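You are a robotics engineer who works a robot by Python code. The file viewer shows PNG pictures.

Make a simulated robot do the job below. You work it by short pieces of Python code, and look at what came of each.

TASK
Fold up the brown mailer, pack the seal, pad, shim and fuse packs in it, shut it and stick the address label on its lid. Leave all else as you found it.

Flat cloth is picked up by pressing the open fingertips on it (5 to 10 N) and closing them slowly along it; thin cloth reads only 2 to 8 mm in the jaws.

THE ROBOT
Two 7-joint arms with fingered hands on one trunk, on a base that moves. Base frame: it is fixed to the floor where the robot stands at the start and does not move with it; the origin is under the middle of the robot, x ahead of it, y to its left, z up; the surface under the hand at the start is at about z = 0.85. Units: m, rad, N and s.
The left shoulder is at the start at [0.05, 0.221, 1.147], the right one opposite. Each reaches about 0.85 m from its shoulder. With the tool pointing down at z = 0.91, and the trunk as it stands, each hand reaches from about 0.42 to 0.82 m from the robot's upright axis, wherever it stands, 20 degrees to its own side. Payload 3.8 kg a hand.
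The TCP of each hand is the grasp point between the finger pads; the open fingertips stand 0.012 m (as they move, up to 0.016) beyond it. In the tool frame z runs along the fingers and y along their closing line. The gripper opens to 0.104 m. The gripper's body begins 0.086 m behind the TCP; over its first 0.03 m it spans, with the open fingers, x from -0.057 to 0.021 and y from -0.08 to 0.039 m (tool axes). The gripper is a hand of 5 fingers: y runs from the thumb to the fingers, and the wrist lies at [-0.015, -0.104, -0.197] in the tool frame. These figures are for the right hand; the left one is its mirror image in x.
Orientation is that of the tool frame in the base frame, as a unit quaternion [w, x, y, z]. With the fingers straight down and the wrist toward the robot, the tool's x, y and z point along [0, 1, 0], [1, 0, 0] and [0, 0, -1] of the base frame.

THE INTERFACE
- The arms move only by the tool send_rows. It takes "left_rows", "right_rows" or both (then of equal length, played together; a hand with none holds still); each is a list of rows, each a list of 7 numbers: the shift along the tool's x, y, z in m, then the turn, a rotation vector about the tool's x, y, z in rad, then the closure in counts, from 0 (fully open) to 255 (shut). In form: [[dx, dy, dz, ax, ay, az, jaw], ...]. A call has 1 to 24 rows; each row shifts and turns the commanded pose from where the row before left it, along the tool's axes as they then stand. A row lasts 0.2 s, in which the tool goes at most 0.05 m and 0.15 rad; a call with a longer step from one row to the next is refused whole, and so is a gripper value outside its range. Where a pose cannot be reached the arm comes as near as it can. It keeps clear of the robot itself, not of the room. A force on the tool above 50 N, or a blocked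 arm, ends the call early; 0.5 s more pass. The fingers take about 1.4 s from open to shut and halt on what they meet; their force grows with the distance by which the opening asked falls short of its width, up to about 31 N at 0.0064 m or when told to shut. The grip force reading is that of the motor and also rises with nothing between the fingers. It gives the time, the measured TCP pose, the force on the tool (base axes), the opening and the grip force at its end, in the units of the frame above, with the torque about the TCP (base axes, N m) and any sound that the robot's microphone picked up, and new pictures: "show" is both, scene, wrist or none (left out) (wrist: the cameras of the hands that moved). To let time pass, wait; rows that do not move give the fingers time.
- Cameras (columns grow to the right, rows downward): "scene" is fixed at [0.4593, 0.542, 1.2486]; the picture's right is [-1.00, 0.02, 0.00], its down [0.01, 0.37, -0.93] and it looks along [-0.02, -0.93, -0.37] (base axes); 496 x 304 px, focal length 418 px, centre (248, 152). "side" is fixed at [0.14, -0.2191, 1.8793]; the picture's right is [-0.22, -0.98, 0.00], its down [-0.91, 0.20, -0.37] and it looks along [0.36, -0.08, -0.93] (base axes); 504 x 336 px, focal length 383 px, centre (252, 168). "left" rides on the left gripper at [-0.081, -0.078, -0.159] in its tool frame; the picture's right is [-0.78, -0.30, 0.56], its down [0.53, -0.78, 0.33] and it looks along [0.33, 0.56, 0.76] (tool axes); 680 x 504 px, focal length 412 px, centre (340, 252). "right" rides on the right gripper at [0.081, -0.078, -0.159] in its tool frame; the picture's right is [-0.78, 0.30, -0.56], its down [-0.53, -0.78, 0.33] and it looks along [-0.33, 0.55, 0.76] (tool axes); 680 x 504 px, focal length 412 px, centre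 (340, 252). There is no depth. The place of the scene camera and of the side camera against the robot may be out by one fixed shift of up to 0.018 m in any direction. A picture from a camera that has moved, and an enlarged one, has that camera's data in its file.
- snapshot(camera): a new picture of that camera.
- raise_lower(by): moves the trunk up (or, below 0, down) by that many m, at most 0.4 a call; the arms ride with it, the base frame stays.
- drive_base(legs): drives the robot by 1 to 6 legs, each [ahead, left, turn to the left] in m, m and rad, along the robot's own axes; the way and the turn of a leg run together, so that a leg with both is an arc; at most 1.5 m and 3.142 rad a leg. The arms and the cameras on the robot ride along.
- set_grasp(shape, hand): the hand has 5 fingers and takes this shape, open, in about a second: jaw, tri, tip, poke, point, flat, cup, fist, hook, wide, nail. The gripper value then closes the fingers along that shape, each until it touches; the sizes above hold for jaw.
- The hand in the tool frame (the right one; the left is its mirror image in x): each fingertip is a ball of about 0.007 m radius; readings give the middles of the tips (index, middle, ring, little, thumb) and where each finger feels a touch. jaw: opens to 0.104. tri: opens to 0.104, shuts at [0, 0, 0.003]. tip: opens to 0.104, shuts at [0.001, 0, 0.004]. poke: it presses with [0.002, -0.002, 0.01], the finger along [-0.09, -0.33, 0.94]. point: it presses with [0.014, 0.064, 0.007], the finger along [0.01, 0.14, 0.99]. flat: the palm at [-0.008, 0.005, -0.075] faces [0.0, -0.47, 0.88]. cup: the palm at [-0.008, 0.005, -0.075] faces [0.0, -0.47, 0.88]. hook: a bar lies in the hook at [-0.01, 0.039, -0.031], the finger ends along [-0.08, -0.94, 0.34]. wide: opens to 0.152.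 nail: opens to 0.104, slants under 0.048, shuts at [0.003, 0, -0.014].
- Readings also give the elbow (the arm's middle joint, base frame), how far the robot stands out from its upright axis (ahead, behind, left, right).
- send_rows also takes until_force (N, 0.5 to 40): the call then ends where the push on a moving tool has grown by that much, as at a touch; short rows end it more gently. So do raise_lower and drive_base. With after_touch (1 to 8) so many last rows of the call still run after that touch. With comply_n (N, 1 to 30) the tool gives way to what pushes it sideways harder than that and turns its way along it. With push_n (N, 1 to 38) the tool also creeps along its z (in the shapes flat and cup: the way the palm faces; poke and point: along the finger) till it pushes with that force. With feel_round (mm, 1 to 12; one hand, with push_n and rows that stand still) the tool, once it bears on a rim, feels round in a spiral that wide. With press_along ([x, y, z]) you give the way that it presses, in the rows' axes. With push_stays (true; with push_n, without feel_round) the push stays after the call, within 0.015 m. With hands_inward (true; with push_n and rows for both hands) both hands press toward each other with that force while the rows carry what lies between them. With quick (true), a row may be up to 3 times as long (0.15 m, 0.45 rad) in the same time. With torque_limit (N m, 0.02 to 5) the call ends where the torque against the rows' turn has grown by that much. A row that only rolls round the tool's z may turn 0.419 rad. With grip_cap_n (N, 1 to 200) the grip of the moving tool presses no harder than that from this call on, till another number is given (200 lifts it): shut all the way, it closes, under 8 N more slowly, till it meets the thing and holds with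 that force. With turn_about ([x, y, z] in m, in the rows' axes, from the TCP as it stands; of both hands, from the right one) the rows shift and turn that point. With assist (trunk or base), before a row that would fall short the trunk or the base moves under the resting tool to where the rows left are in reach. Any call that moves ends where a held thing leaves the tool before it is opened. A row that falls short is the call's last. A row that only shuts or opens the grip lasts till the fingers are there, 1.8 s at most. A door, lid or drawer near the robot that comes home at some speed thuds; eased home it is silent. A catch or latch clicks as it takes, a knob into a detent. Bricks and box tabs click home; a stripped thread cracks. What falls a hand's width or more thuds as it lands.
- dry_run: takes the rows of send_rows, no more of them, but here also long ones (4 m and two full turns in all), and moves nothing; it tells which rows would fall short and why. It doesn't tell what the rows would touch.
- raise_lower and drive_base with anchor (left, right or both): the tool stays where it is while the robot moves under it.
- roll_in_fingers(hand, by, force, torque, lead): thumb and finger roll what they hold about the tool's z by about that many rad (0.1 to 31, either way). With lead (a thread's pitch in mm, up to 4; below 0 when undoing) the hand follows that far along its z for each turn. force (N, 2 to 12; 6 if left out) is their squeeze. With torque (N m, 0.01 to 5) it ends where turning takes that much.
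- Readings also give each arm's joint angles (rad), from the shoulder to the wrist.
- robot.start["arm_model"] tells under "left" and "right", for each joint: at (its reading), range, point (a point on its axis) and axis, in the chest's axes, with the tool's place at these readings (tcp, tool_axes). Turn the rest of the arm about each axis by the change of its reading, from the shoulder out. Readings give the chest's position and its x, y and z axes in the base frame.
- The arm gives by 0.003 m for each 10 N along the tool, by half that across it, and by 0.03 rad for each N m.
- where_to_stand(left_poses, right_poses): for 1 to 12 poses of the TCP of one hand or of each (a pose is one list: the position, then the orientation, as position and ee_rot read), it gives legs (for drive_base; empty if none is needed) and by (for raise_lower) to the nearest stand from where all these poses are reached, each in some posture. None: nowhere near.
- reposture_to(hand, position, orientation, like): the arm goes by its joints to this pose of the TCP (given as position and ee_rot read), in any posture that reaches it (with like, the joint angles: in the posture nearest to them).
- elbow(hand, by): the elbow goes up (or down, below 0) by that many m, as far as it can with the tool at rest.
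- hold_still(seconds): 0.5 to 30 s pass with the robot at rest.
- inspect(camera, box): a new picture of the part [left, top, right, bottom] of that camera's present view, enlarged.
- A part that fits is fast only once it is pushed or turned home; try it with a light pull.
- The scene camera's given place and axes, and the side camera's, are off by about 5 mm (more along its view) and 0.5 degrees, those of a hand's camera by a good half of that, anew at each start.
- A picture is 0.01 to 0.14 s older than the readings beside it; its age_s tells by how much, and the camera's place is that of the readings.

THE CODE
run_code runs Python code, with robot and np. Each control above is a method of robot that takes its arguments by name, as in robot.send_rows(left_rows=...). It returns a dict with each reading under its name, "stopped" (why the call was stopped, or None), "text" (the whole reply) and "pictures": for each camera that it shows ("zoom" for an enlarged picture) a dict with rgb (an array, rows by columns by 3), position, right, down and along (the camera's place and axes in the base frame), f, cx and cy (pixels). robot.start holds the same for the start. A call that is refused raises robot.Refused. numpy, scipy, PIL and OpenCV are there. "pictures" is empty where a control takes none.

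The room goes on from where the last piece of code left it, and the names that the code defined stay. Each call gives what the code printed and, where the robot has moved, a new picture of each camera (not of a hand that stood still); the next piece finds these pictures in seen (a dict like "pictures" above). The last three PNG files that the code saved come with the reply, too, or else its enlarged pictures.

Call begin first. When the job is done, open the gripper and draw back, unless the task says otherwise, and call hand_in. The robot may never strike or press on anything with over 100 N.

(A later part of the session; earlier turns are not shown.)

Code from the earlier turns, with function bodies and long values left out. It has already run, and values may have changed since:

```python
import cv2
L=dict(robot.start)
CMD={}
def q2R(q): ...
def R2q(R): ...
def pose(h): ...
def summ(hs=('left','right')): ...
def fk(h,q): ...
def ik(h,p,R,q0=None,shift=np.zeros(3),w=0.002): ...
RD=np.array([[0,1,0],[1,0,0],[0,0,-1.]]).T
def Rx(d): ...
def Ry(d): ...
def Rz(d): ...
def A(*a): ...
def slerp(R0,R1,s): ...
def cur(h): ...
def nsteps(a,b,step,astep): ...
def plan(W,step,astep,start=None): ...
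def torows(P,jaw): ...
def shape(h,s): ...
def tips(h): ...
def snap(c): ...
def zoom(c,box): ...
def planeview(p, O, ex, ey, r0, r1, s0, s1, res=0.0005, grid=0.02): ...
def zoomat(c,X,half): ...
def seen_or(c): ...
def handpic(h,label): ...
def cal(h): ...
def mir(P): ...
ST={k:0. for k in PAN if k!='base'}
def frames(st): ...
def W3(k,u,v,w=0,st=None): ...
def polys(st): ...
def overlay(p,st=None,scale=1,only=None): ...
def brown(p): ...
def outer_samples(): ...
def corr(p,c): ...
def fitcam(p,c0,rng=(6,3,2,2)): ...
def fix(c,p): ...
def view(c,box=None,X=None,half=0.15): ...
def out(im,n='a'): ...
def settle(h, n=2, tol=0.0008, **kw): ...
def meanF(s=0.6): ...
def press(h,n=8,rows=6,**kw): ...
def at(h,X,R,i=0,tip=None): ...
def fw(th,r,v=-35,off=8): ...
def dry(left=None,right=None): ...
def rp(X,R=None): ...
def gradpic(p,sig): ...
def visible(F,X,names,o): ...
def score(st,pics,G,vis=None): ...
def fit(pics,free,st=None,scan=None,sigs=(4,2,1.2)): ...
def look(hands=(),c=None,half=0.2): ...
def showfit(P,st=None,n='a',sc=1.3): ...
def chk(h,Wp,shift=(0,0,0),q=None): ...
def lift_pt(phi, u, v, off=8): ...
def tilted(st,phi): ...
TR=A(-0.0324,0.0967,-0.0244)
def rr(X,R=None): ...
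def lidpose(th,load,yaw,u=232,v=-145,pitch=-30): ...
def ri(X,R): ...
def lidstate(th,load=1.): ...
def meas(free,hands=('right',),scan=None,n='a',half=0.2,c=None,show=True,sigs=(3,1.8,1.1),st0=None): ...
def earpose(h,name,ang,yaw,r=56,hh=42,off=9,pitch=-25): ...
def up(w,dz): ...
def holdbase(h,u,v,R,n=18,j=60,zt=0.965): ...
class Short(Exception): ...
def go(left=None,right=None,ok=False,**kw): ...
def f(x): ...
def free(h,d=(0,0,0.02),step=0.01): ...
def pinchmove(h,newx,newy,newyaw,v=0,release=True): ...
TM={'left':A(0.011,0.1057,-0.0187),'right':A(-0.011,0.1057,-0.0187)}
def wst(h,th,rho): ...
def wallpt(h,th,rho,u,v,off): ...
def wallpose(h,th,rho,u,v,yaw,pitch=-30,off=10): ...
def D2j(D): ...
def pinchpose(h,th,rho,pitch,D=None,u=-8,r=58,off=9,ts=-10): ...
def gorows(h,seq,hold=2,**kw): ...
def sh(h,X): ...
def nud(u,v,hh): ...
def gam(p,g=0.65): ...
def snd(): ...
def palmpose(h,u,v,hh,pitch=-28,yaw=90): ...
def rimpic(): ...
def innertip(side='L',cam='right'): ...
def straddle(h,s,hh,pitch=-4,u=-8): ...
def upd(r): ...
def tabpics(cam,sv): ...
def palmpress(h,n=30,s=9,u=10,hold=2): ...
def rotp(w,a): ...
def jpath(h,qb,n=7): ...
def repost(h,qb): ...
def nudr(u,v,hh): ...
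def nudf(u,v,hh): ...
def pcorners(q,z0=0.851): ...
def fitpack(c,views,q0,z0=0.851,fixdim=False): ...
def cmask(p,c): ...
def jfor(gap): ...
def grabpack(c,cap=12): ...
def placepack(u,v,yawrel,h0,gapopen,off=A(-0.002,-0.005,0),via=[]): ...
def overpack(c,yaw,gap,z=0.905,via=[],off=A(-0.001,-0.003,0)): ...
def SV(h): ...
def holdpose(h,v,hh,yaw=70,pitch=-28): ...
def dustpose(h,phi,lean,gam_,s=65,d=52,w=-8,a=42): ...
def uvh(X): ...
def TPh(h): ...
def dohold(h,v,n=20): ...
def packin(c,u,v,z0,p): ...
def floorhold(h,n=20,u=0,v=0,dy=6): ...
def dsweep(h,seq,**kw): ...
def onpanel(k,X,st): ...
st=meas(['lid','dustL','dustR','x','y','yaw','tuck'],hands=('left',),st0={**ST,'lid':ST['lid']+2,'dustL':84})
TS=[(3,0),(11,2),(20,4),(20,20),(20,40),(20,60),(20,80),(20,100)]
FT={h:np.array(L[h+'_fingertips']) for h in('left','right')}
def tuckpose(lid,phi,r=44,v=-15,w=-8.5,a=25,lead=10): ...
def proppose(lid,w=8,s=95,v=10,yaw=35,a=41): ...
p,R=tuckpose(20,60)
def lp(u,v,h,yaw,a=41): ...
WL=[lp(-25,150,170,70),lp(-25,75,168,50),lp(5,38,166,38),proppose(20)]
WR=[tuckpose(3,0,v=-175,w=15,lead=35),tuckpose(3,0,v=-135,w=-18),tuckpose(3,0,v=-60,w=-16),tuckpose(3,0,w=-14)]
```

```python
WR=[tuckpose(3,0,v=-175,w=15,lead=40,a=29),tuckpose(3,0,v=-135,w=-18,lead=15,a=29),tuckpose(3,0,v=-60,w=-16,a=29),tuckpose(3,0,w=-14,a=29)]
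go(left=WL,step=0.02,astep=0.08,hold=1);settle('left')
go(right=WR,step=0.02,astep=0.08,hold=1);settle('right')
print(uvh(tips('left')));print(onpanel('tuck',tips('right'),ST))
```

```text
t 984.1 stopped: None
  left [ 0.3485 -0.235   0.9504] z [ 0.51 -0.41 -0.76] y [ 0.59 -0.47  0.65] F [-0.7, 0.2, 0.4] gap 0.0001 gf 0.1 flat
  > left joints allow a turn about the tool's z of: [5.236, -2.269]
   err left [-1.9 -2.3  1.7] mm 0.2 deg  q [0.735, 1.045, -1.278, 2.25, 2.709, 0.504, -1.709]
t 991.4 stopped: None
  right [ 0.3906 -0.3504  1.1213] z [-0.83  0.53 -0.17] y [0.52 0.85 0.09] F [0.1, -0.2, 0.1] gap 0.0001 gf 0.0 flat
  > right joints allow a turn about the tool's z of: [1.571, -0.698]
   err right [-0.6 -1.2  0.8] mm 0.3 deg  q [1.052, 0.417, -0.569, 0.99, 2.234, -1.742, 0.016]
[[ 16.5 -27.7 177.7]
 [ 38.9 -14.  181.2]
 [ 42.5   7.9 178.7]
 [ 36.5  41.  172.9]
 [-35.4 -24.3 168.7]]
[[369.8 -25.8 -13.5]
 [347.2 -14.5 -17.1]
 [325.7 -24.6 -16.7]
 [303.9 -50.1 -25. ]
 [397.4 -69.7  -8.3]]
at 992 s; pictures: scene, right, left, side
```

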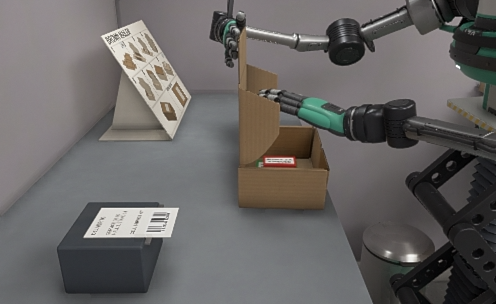

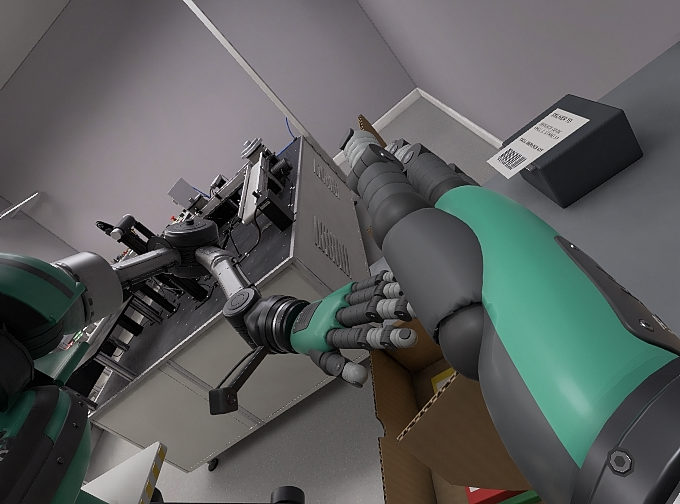

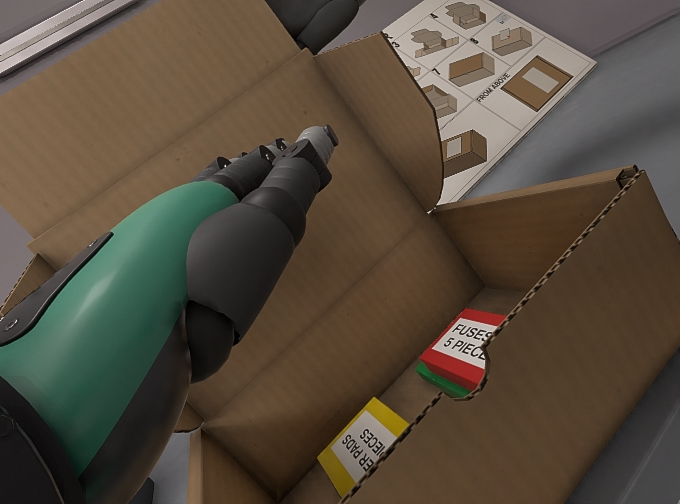

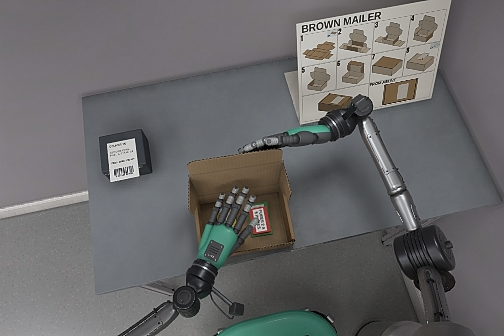

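```python
go(left=proppose(20,s=88),quiet=True,hold=1);settle('left')
def tsweep(seq,**kw):
    go(right=[tuckpose(*x[:2],**{'a':28,**(x[2] if len(x)>2 else {})}) for x in seq],step=0.008,astep=0.05,hold=2,**kw)
tsweep([(3,0),(11,2),(20,4),(20,15),(20,30),(20,45)])
st=meas(['lid','tuck','x','y','yaw'],hands=('left',),st0={**ST,'lid':20,'tuck':45})
print(onpanel('tuck',tips('right'),st));print(onpanel('lid',tips('left'),st))
```

```text
t 1000.3 stopped: None
  right [ 0.3385 -0.3449  1.0431] z [-0.23  0.49 -0.84] y [0.2  0.87 0.46] F [2.2, 1.5, 3.8] gap 0.0959 gf 0.1 flat
  > left_mean force: [-0.5, -0.05, 0.05]
  > right_mean force: [1.77, 0.95, 3.75]
  > right_touch: [[0.0127, 0.0932, -0.0187], -, -, -, -]
  > right joints allow a turn about the tool's z of: [4.014, -2.269]
   err right [2.2 2.2 2.1] mm 0.7 deg  q [0.675, 0.672, -0.422, 1.742, 1.899, -1.396, -0.679]
fit 349.0 {'lid': 25.3, 'tuck': 35.9, 'x': 0.3899, 'y': -0.2548, 'yaw': -11.8}
[[371.8 -26.8 -10.1]
 [351.6 -11.5 -14.9]
 [329.1 -18.8 -16.2]
 [304.7 -40.7 -27.5]
 [394.2 -73.   -8.6]]
[[270.1 -22.2  31.4]
 [265.4  -5.4  11.5]
 [262.9  18.6  10.8]
 [262.5  48.8  24.3]
 [282.4 -26.5  82.6]]
at 1000 s; pictures: scene, right, left, side, a.png
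```

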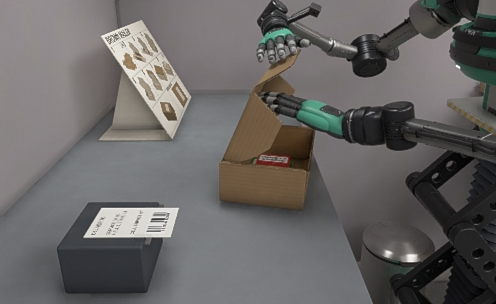

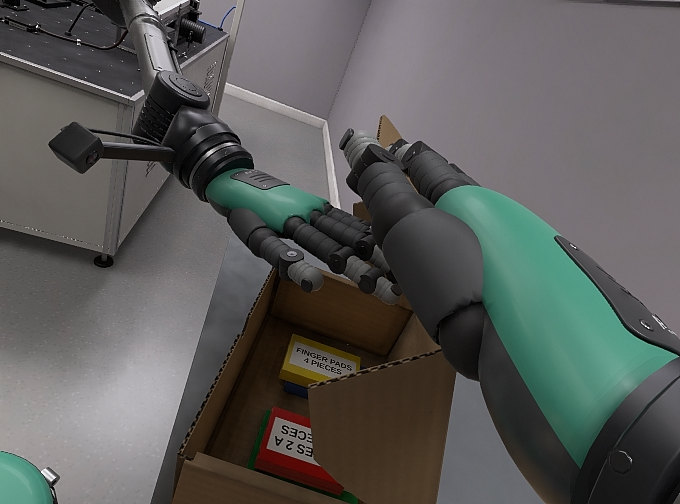

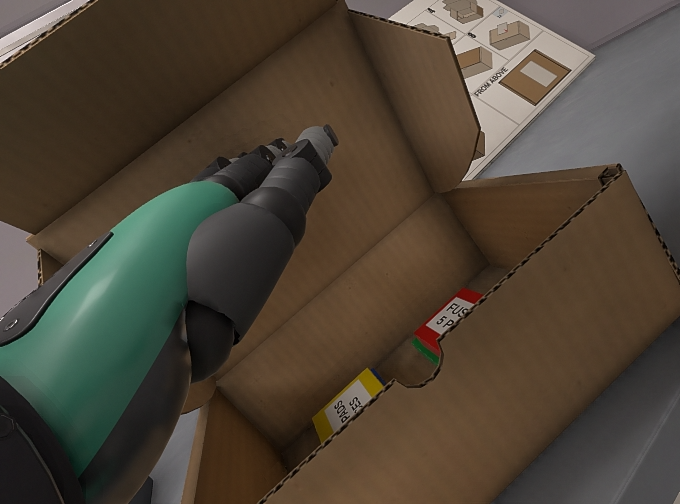

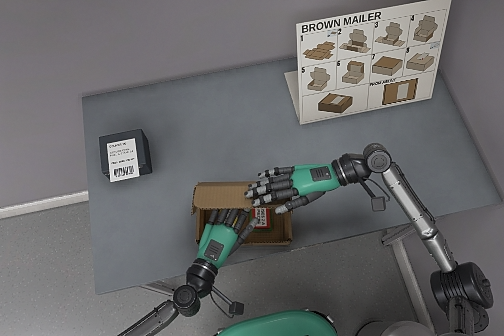

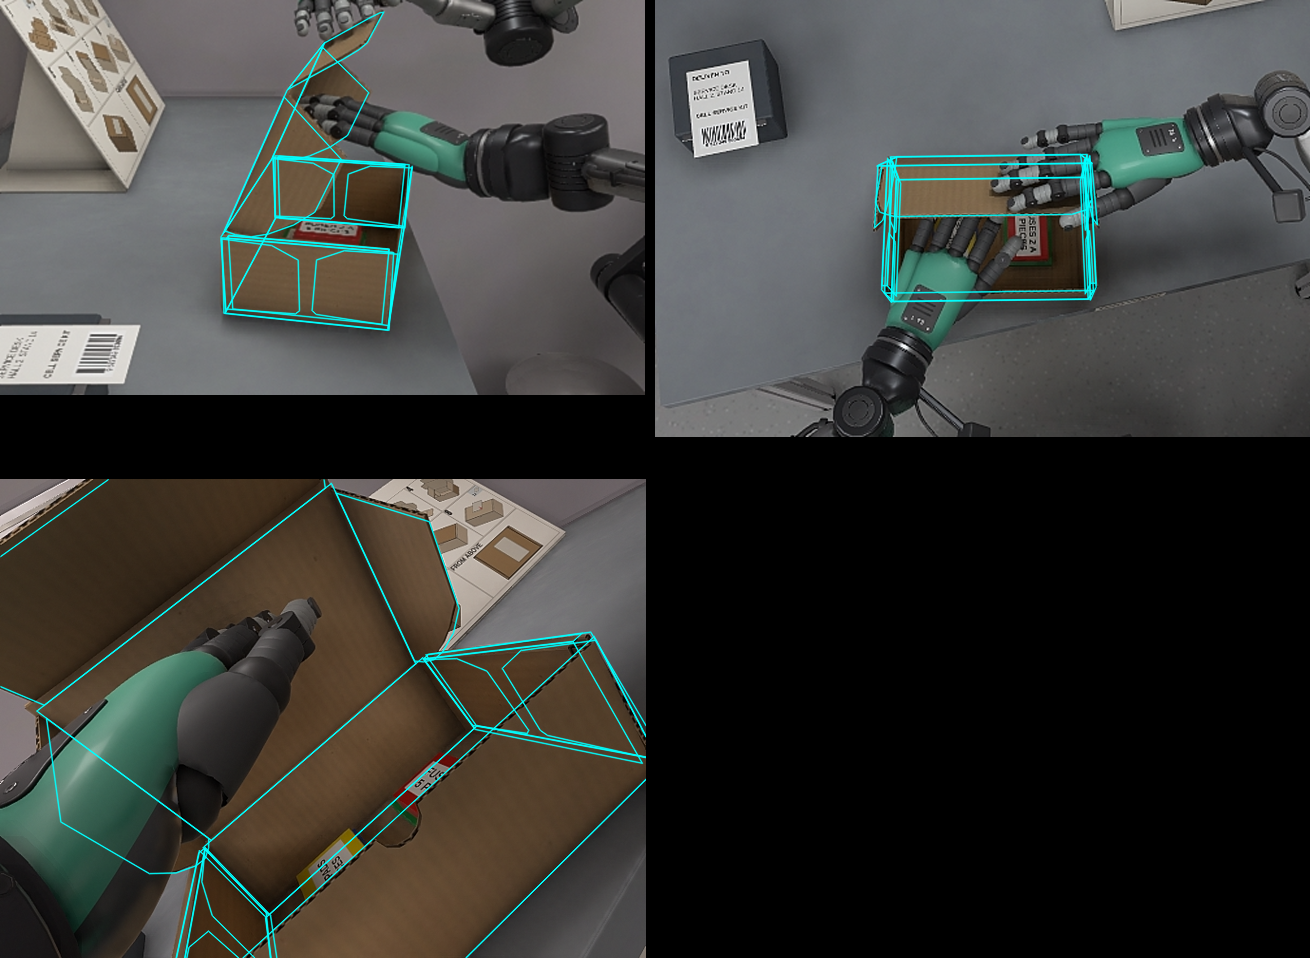

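```python
st=meas(['lid','tuck','x','y','yaw','pitch','z','dustL','dustR'],hands=('left','right'),st0=st)
out(np.hstack([gam(view('left',X=W3('base',55,-112,80,st),half=0.03),0.6),gam(view('scene',X=W3('base',55,112,80,st),half=0.06),0.7)[:304].repeat(1,0) if False else cv2.resize(np.asarray(gam(view('scene',X=W3('base',30,112,60,st),half=0.08),0.7)).astype(np.uint8),(822,504))]),'b')
meanF(1);summ()
```

```text
fit 437.6 {'lid': 24.3, 'tuck': 34.9, 'x': 0.3918, 'y': -0.2542, 'yaw': -11.2, 'pitch': -1.6, 'z': 0.8536, 'dustL': 84.0, 'dustR': 80.8}
t 1001.3 stopped: None
  left [ 0.3529 -0.2322  0.9424] z [ 0.52 -0.4  -0.76] y [ 0.59 -0.47  0.65] F [-0.9, 0.4, 0.2] gap 0.0001 gf 0.2 flat
  right [ 0.3384 -0.3454  1.0429] z [-0.23  0.49 -0.84] y [0.2  0.87 0.46] F [1.3, 0.2, 2.2] gap 0.0959 gf 0.0 flat
  > left_mean force: [0.05, 0.13, -0.13]
  > right_mean force: [1.61, 0.45, 3.71]
  > right_touch: [[0.0132, 0.0926, -0.018], -, -, -, -]
at 1001 s; pictures: scene, side, a.png, b.png
```

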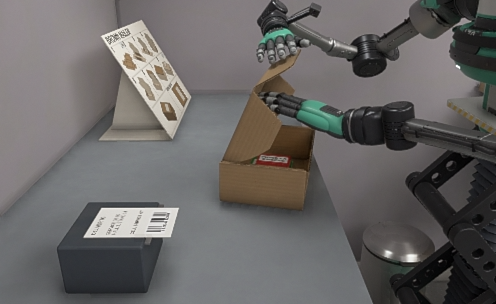

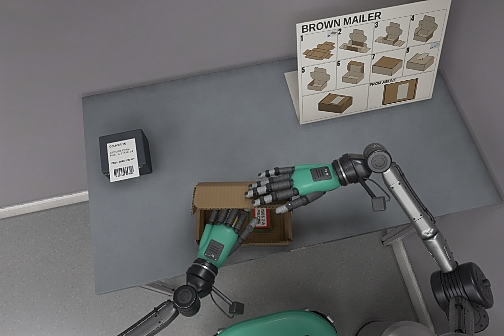

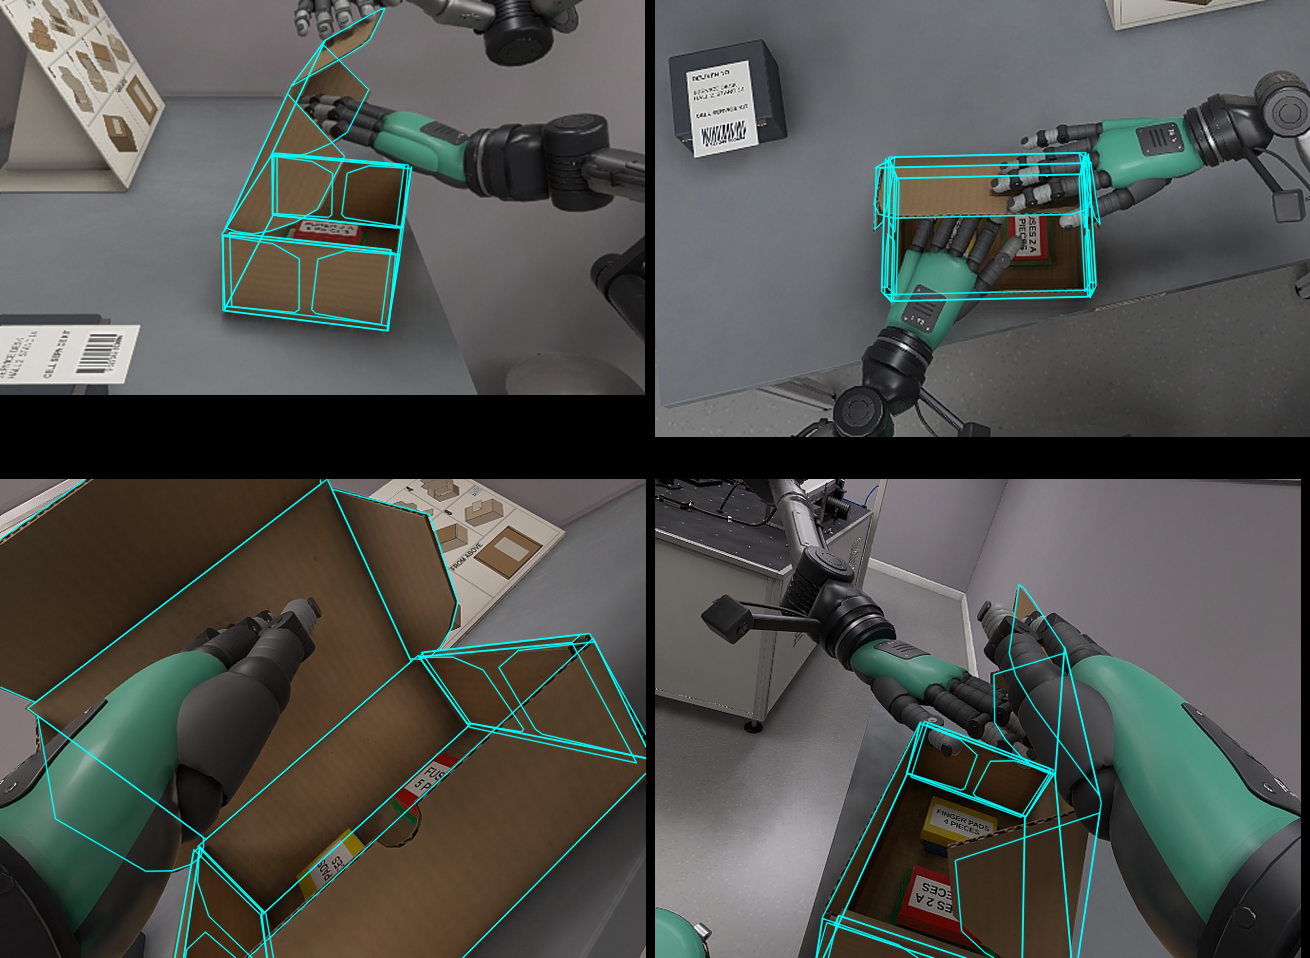

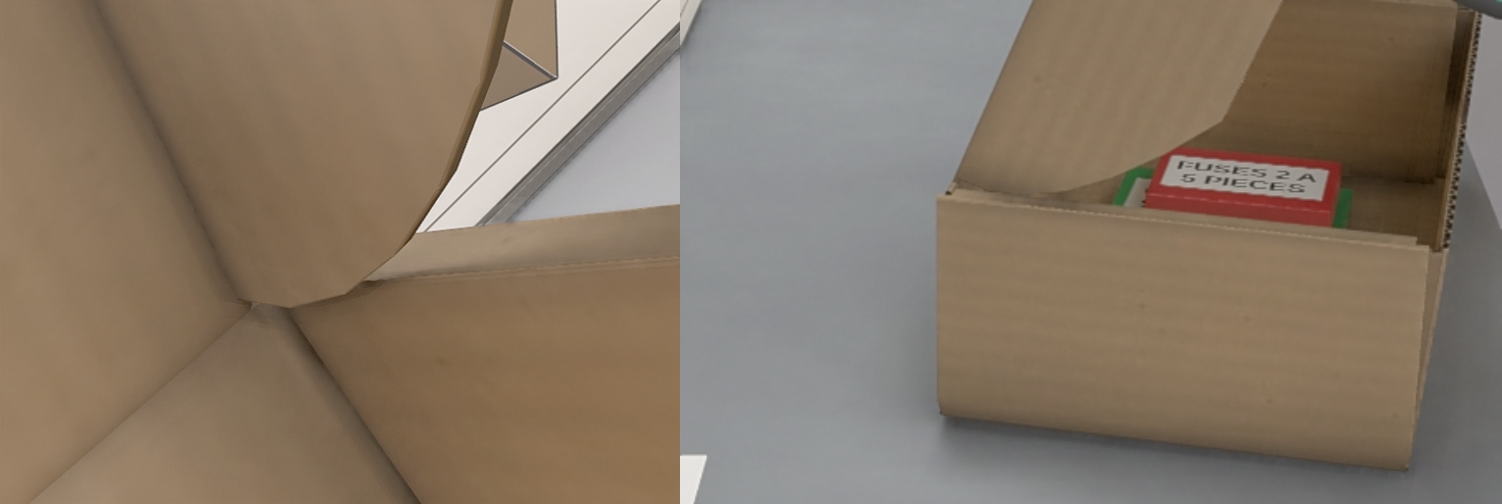

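```python
ST.update(x=0.391,y=-0.2545,yaw=-11.4,lid=25,tuck=36,dustL=84,dustR=81)
tsweep([(25,42,dict(lead=8,r=42)),(25,53,dict(lead=6,r=42)),(25,65,dict(lead=4,r=42))])
st=meas(['lid','tuck','x','y','yaw'],hands=('left',),st0={**ST,'lid':25,'tuck':65})
print(onpanel('tuck',tips('right'),st));print(uvh(tips('left')))
```

```text
t 1004.0 stopped: None
  right [ 0.3423 -0.3455  1.0156] z [ 0.12  0.46 -0.88] y [0.16 0.86 0.48] F [-0.5, -0.4, 2.8] gap 0.0959 gf 0.0 flat
  > left_mean force: [-0.13, 0.11, -0.22]
  > right_mean force: [0.28, -0.46, 4.01]
  > right_touch: [[0.0131, 0.0933, -0.0189], -, -, -, -]
  > right joints allow a turn about the tool's z of: [2.094, -2.618]
   err right [-0.5  0.6  3.1] mm 0.6 deg  q [0.459, 0.771, -0.356, 1.984, 1.709, -1.112, -0.836]
fit 395.3 {'lid': 24.1, 'tuck': 63.5, 'x': 0.3905, 'y': -0.253, 'yaw': -11.5}
[[370.1 -28.4  -8.7]
 [347.7 -16.5 -12.3]
 [326.3 -26.5 -10.2]
 [303.7 -51.9 -16.9]
 [398.2 -72.   -8.2]]
[[  3.2 -23.  171.8]
 [ 23.4  -6.4 175.4]
 [ 24.5  17.3 172.4]
 [ 13.3  47.8 167.7]
 [-48.7 -27.  162.9]]
at 1004 s; pictures: scene, right, side, a.png
```

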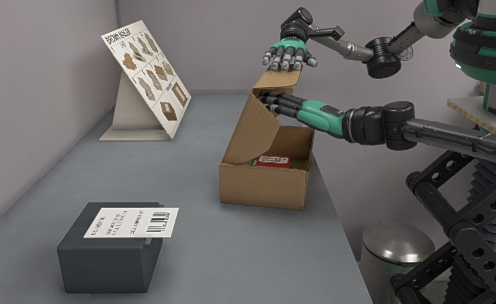

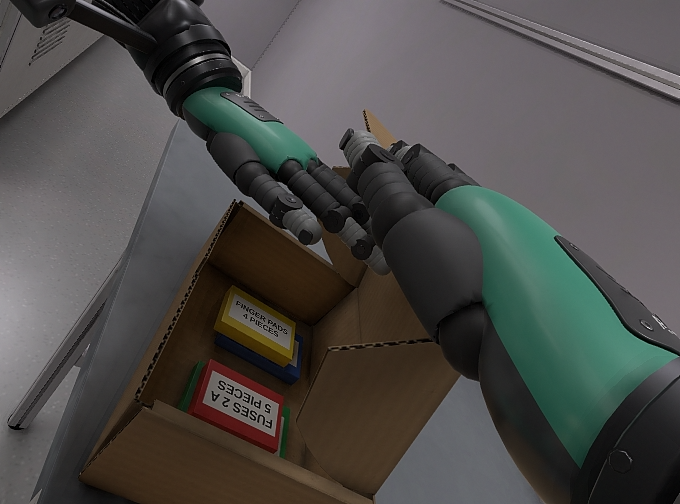

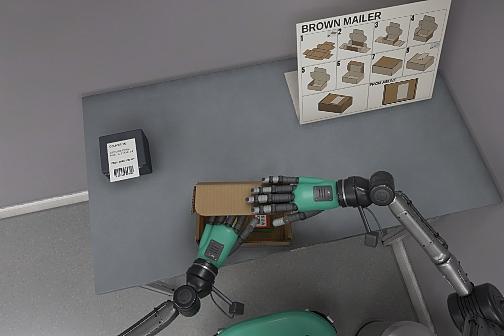

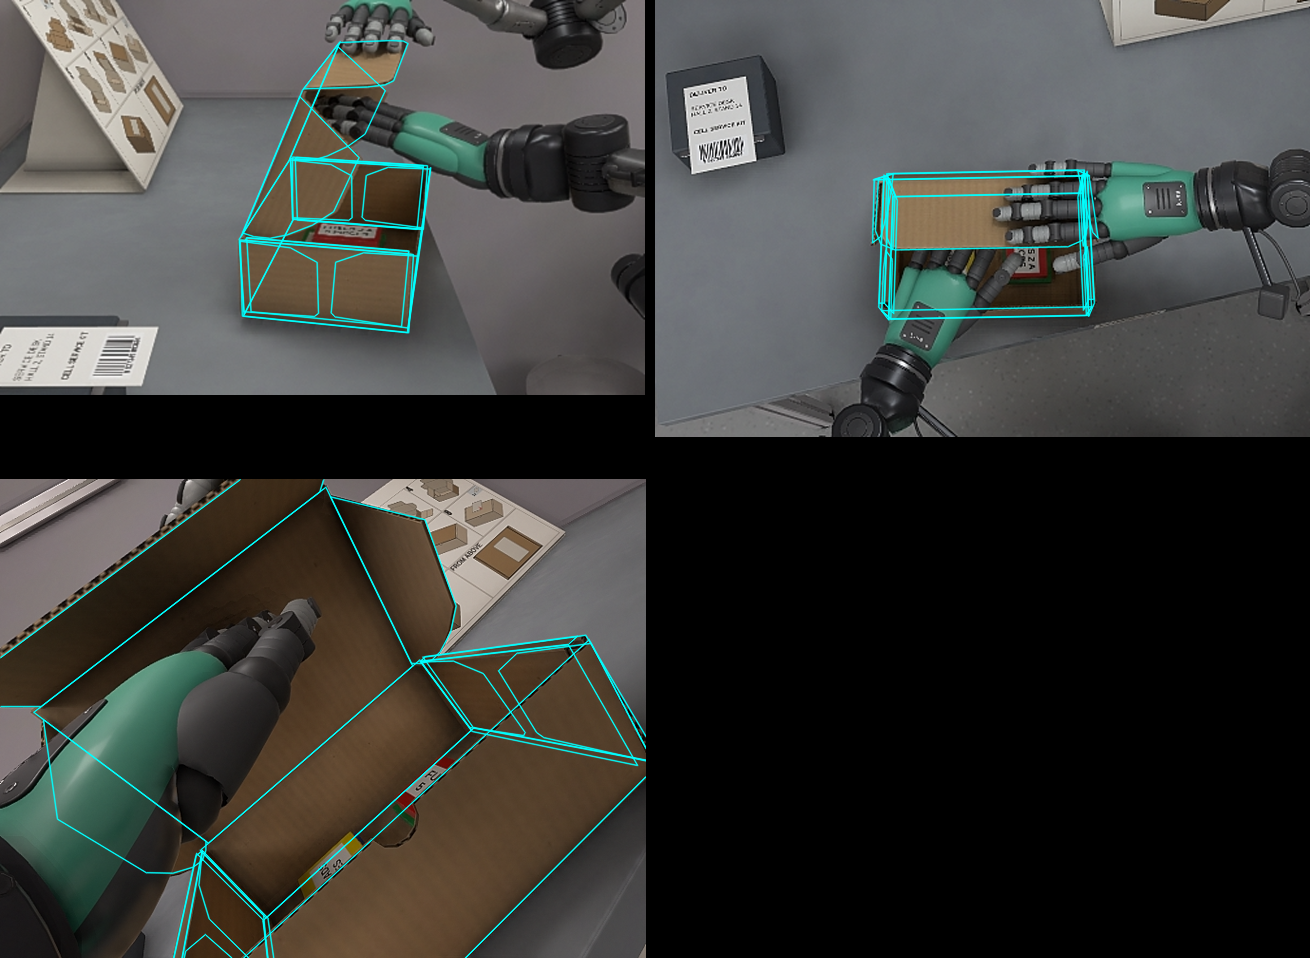

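```python
ST.update(x=0.3905,y=-0.2535,yaw=-11.5)
def lp(u,v,h,yaw,a=41): return at('left',W3('base',u,v,h),Rz(ST['yaw']-yaw)@RD@Rx(-a),tip=FT['left'][2])
WL=[lp(-5,40,168,30,38),lp(-55,75,168,45,33),lp(-62,160,170,62,28),lp(-50,215,170,66,25)]
dry(left=WL)
go(left=WL,step=0.02,astep=0.08,hold=1)
tsweep([(24,72,dict(lead=3,r=44)),(23,82,dict(lead=0,r=48)),(22,92,dict(lead=-3,r=52))])
st=meas(['lid','tuck','x','y','yaw'],hands=('left',),st0={**ST,'lid':22,'tuck':92})
print(onpanel('tuck',tips('right'),st))
```

```text
every row is in reach
t 1008.1 stopped: None
  left [0.3358 0.0346 0.9731] z [ 0.09 -0.41 -0.91] y [ 0.2  -0.89  0.42] F [-0.9, -0.3, -0.1] gap 0.0001 gf 0.2 flat
  > right_touch: [[0.0115, 0.0939, -0.0203], -, -, -, -]
  > left joints allow a turn about the tool's z of: [2.094, -0.873]
   err left [-0.5  2.6  1.3] mm 0.4 deg  q [0.916, 1.44, -1.08, 1.648, 2.592, -1.105, -1.581]
t 1010.6 stopped: None
  right [ 0.357  -0.3461  0.9993] z [ 0.38  0.41 -0.83] y [0.03 0.89 0.45] F [-0.2, 1.6, 3.4] gap 0.0959 gf 0.0 flat
  > left_mean force: [-0.05, -0.22, 0.11]
  > right_mean force: [0.16, -0.04, 2.78]
  > right_touch: [[0.0134, 0.0928, -0.0197], -, -, -, -]
  > right joints allow a turn about the tool's z of: [2.094, -2.793]
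   err right [-0.1  2.   2.8] mm 0.4 deg  q [0.358, 0.787, -0.333, 2.061, 1.588, -0.967, -1.058]
fit 387.2 {'lid': 24.2, 'tuck': 82.1, 'x': 0.3902, 'y': -0.2555, 'yaw': -11.3}
[[372.7 -22.1  -8.2]
 [350.4 -11.3 -10.8]
 [329.4 -21.5 -10.5]
 [306.7 -47.1 -14.3]
 [401.5 -66.2  -8.2]]
at 1011 s; pictures: scene, right, left, side, a.png
```

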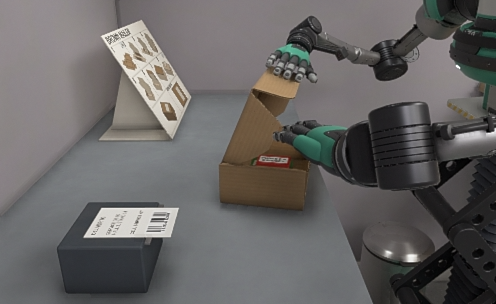

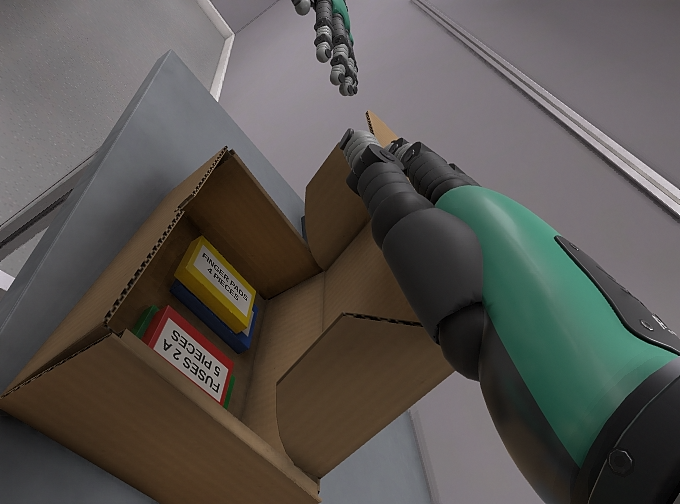

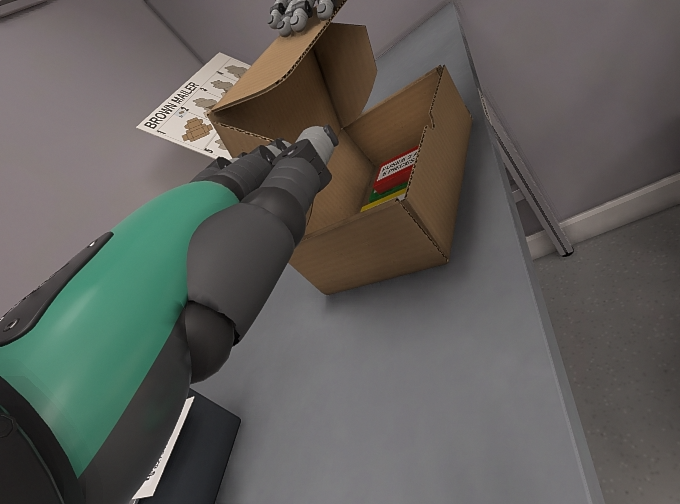

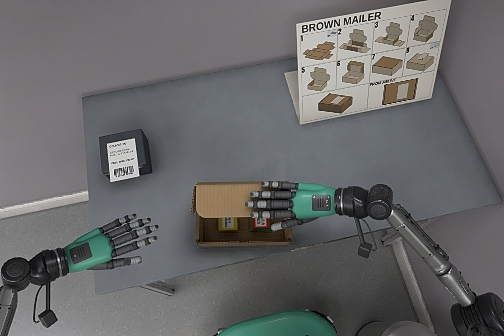

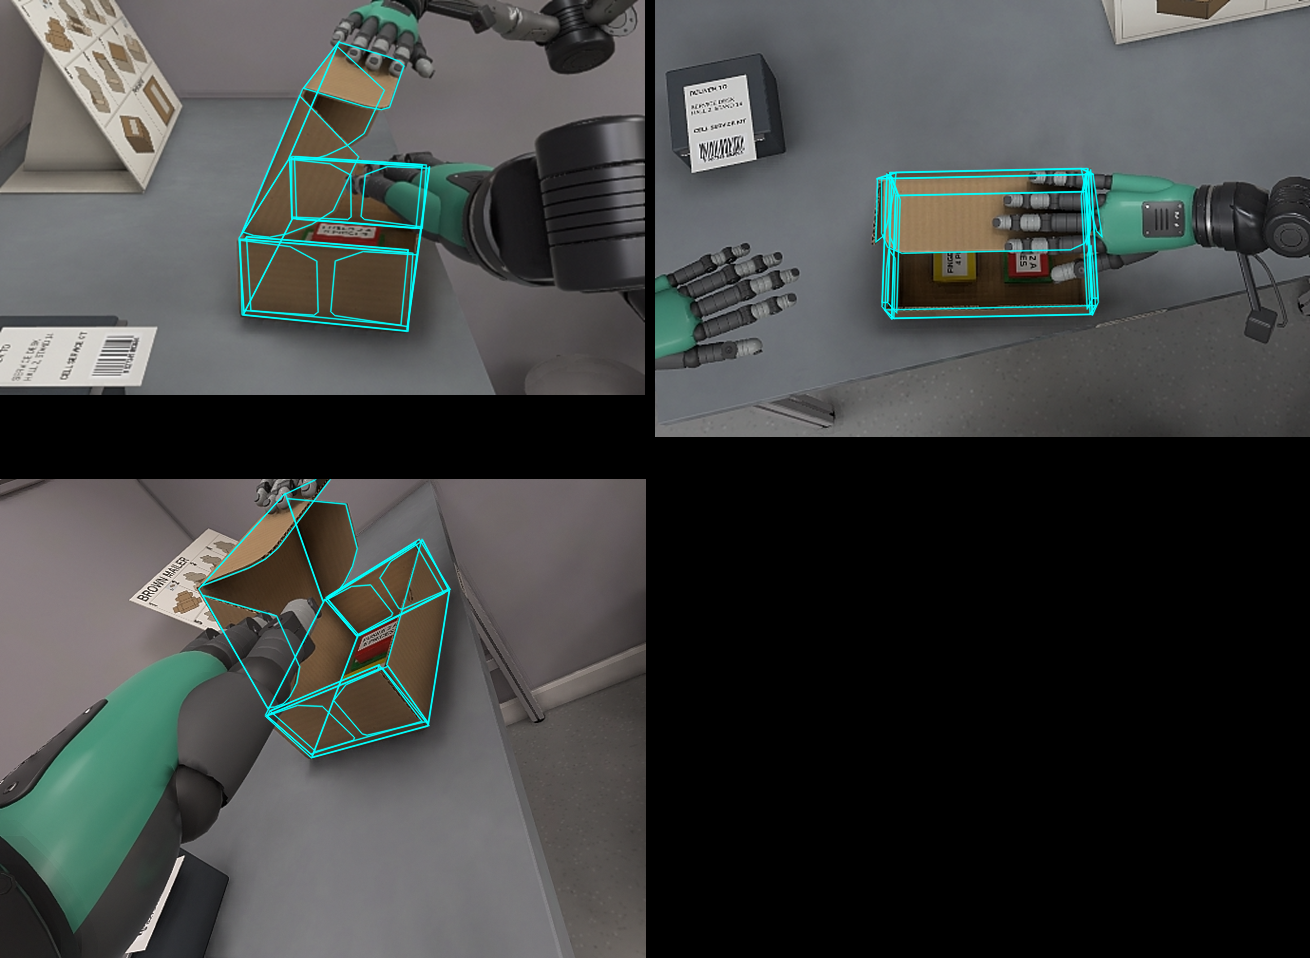

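```python
ST.update(y=-0.2545,lid=24.2)
tsweep([(24.2,86,dict(lead=0,r=44)),(24.2,94,dict(lead=0,r=42))])
p,R=cur('left');go(left=(p+A(0,0.02,0),R),quiet=True)
shape('left','point')
go(left=[dustpose('left',84,0,66,s=72,d=50,w=-60),dustpose('left',84,0,68,s=72,d=50,w=-18)],step=0.02,hold=1);settle('left')
st=meas(['lid','tuck','x','y','yaw','dustL','dustR'],hands=('left','right'),st0={**ST,'tuck':92})
print(onpanel('dustL',tips('left'),st))
```

```text
t 1012.0 stopped: None
  right [ 0.3672 -0.3495  0.997 ] z [ 0.48  0.39 -0.79] y [-0.03  0.9   0.43] F [-0.7, 1.3, 2.2] gap 0.0959 gf 0.1 flat
  > left_mean force: [0.22, 0.1, -0.09]
  > right_mean force: [-1.27, 0.78, 2.37]
  > right_touch: [[0.0123, 0.0944, -0.0203], -, -, -, -]
  > right joints allow a turn about the tool's z of: [1.571, -4.014]
   err right [-2.7  2.2  1.1] mm 0.4 deg  q [0.33, 0.782, -0.321, 2.066, 1.56, -0.92, -1.176]
left point [[-0.0142, 0.069, -0.001], [0.01, -0.0063, -0.0532], [0.0239, -0.0098, -0.0598], [0.0367, -0.01, -0.0596], [-0.0182, 0.034, -0.0286]] 0.0001 None
t 1016.6 stopped: None
  left [ 0.4304 -0.0772  0.9374] z [ 0.12 -0.65 -0.75] y [ 0.14 -0.73  0.67] F [-0.2, -0.6, -0.6] gap 0.0957 gf 0.2 point
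  > right_touch: [[0.0114, 0.0931, -0.0203], -, -, -, -]
  > left joints allow a turn about the tool's z of: [1.745, -1.047]
   err left [0.5 1.3 1.3] mm 0.3 deg  q [0.785, 0.876, -0.826, 1.239, 2.503, -1.171, -1.648]
fit 504.7 {'lid': 23.5, 'tuck': 88.3, 'x': 0.3909, 'y': -0.2558, 'yaw': -11.6, 'dustL': 85.7, 'dustR': 82.1}
[[ 224.   157.7  -21.8]
 [ 225.1  178.6 -112.5]
 [ 222.1  166.3 -123.7]
 [ 221.5  156.4 -132.3]
 [ 229.9  179.9  -58.2]]
at 1018 s; pictures: scene, right, left, side, a.png
```

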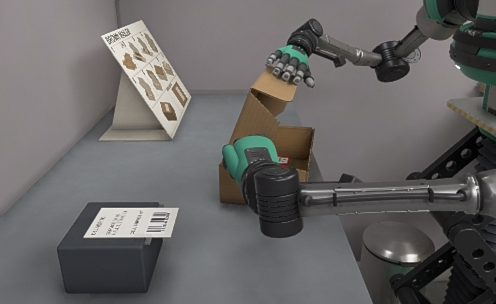

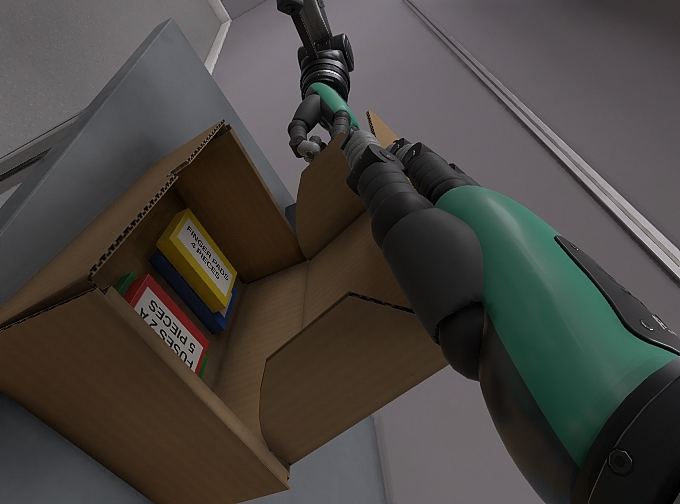

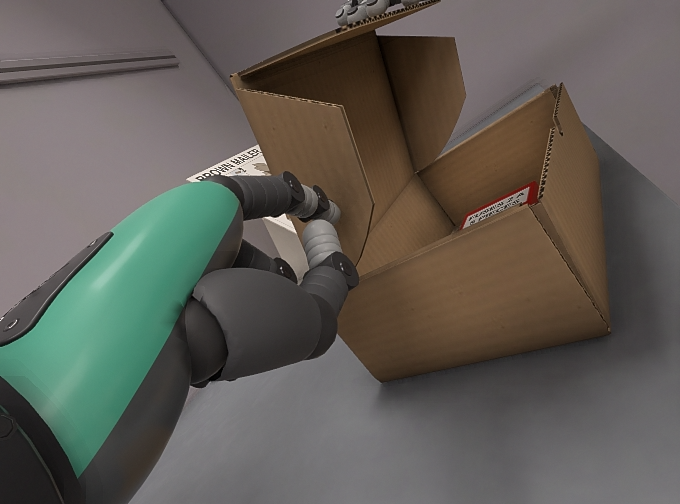

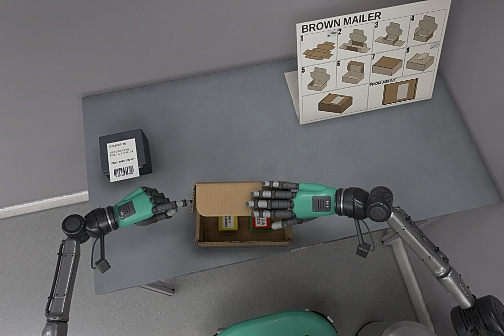

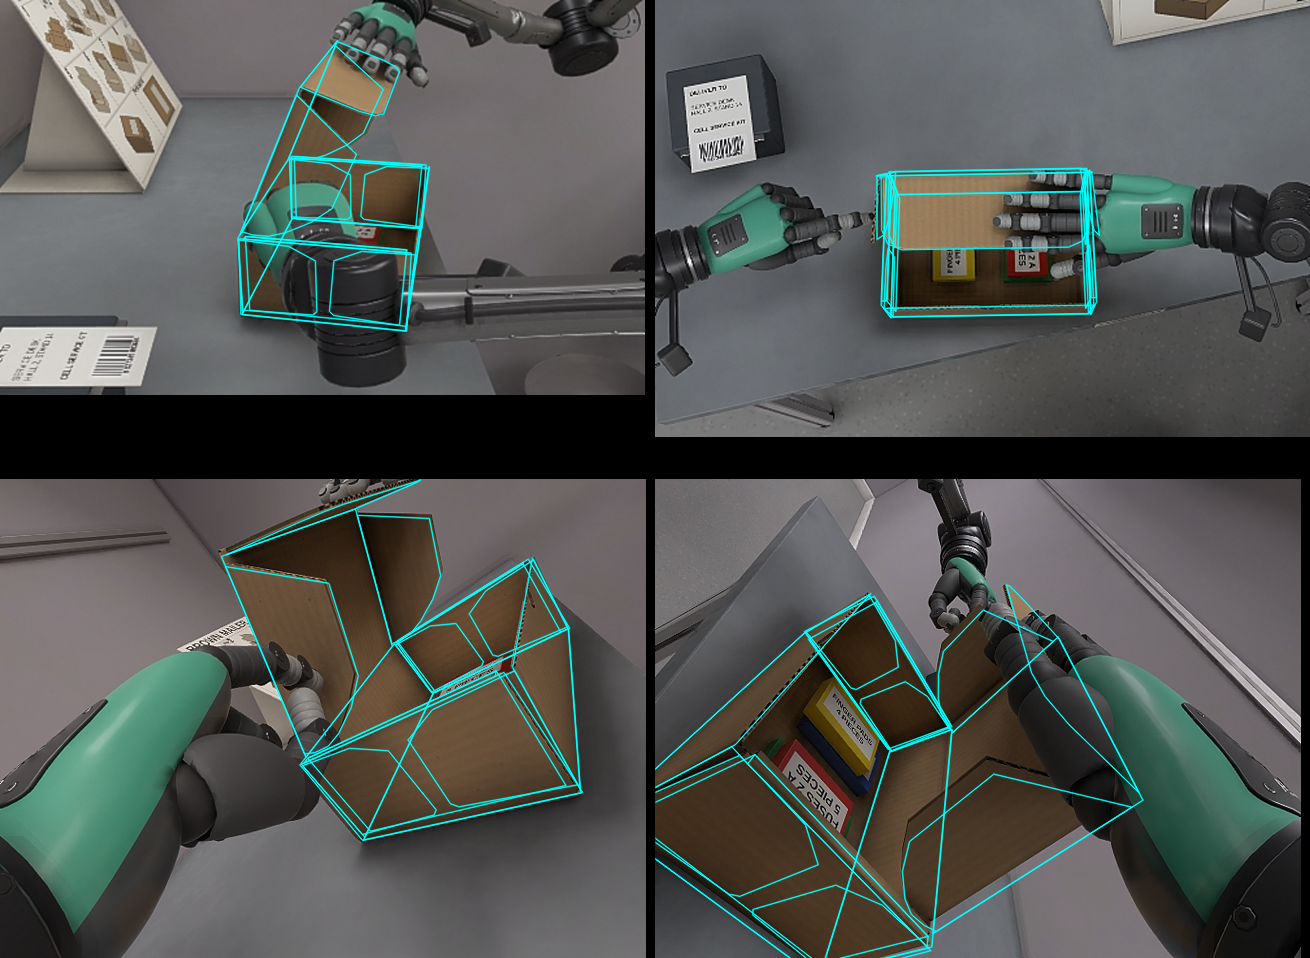

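```python
ST.update(y=-0.255,lid=23.8,tuck=89)
go(left=[dustpose('left',*x,s=70,d=52) for x in [(84,0,68),(98,0,62),(110,-1,56),(122,-2,50)]],step=0.006,astep=0.05,hold=2)
st=meas(['lid','tuck','x','y','yaw','dustL'],hands=('left',),st0={**ST,'dustL':126})
print(onpanel('dustL',tips('left')[0],st))
```

```text
t 1021.2 stopped: None
  left [ 0.4072 -0.1234  0.937 ] z [ 0.31 -0.59 -0.74] y [ 0.36 -0.65  0.67] F [-0.3, 1.1, 0.8] gap 0.0 gf 0.1 point
  > left_mean force: [0.52, 1.23, -0.45]
  > left_touch: [[-0.0194, 0.0686, 0.0056], -, -, -, -]
  > right_mean force: [-0.17, -0.28, 1.58]
  > right_touch: [[0.0129, 0.0936, -0.0196], -, -, -, -]
  > left joints allow a turn about the tool's z of: [2.443, -1.047]
   err left [-0.7 -0.2 -0. ] mm 0.4 deg  q [0.482, 1.021, -0.712, 1.719, 2.47, -0.586, -1.525]
fit 368.2 {'lid': 23.4, 'tuck': 88.2, 'x': 0.3951, 'y': -0.2609, 'yaw': -13.8, 'dustL': 125.6}
[[229.9 161.3 -19.1]]
at 1021 s; pictures: scene, right, left, side, a.png
```

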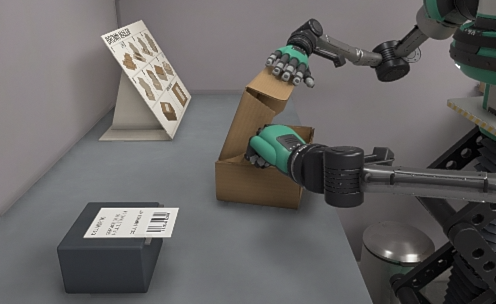

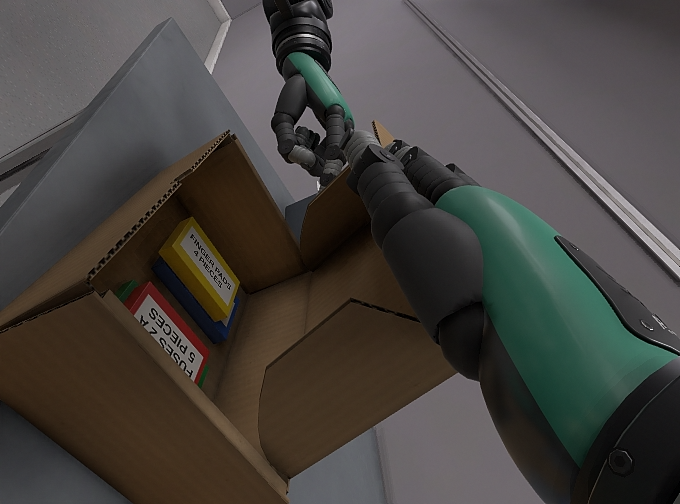

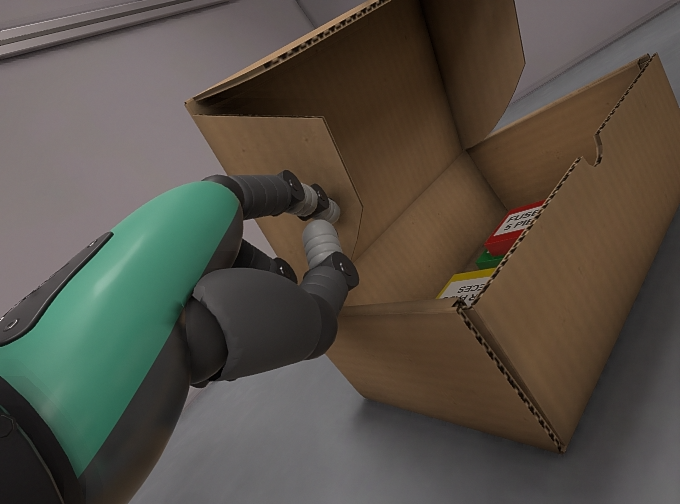

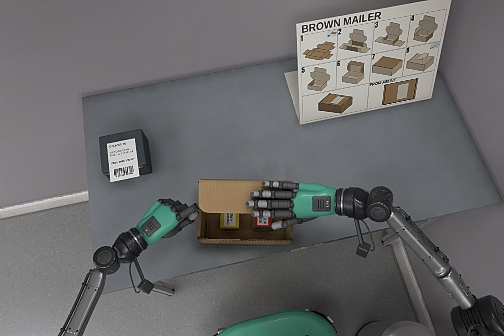

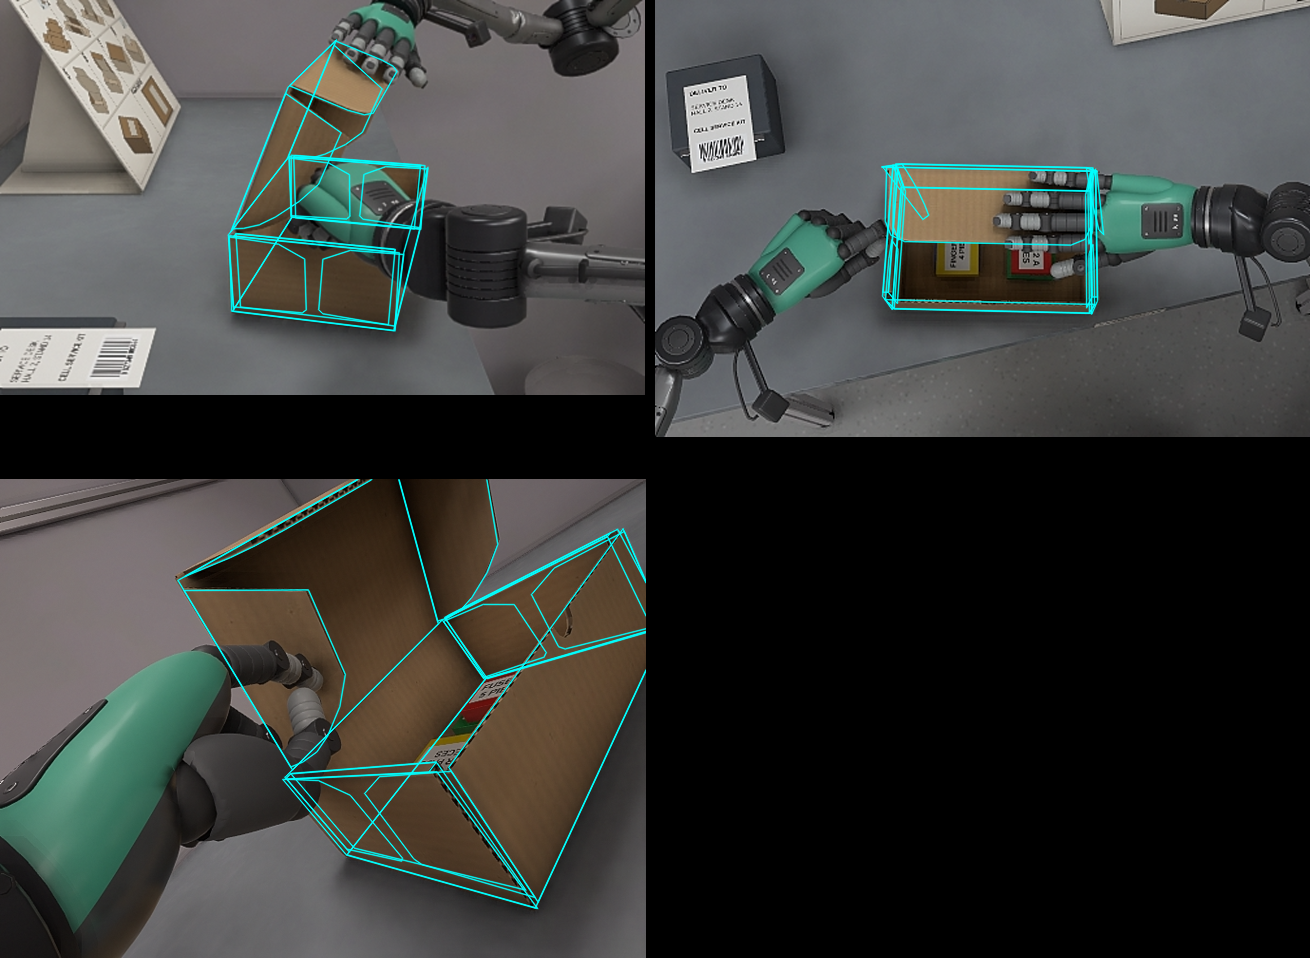

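```python
meanF(8)
ST.update(x=0.395,y=-0.260,yaw=-13.7,lid=23.5)
go(left=[dustpose('left',*x,s=70,d=52,w=-14) for x in [(108,0,55),(92,0,60),(75,0,64)]]+[dustpose('left',84,0,62,s=75,d=60,w=-70)],step=0.008,astep=0.05,hold=2)
st=meas(['lid','tuck','x','y','yaw','dustL','dustR'],hands=('left',),st0={**ST,'dustL':88})
out(np.hstack([gam(view('left',X=W3('base',55,112,80,st),half=0.03),0.6),gam(view('left',X=W3('base',55,-112,80,st),half=0.03),0.6)]),'b')
```

```text
t 1033.3 stopped: None
  left [ 0.4435 -0.0321  0.9379] z [ 0.16 -0.65 -0.74] y [ 0.19 -0.72  0.67] F [0.5, 0.5, -0.7] gap 0.0958 gf 0.0 point
  > left_mean force: [0.1, 0.35, -0.09]
  > right_mean force: [-0.43, 0.17, 1.85]
  > right_touch: [-, [-0.0096, 0.1031, -0.015], -, -, -]
  > left joints allow a turn about the tool's z of: [1.571, -1.047]
   err left [-0.4  0.7 -0.2] mm 0.3 deg  q [0.747, 0.852, -0.695, 1.121, 2.445, -1.255, -1.642]
fit 392.0 {'lid': 19.7, 'tuck': 91.2, 'x': 0.3963, 'y': -0.2647, 'yaw': -14.4, 'dustL': 96.8, 'dustR': 79.0}
at 1033 s; pictures: scene, right, left, side, a.png, b.png
```

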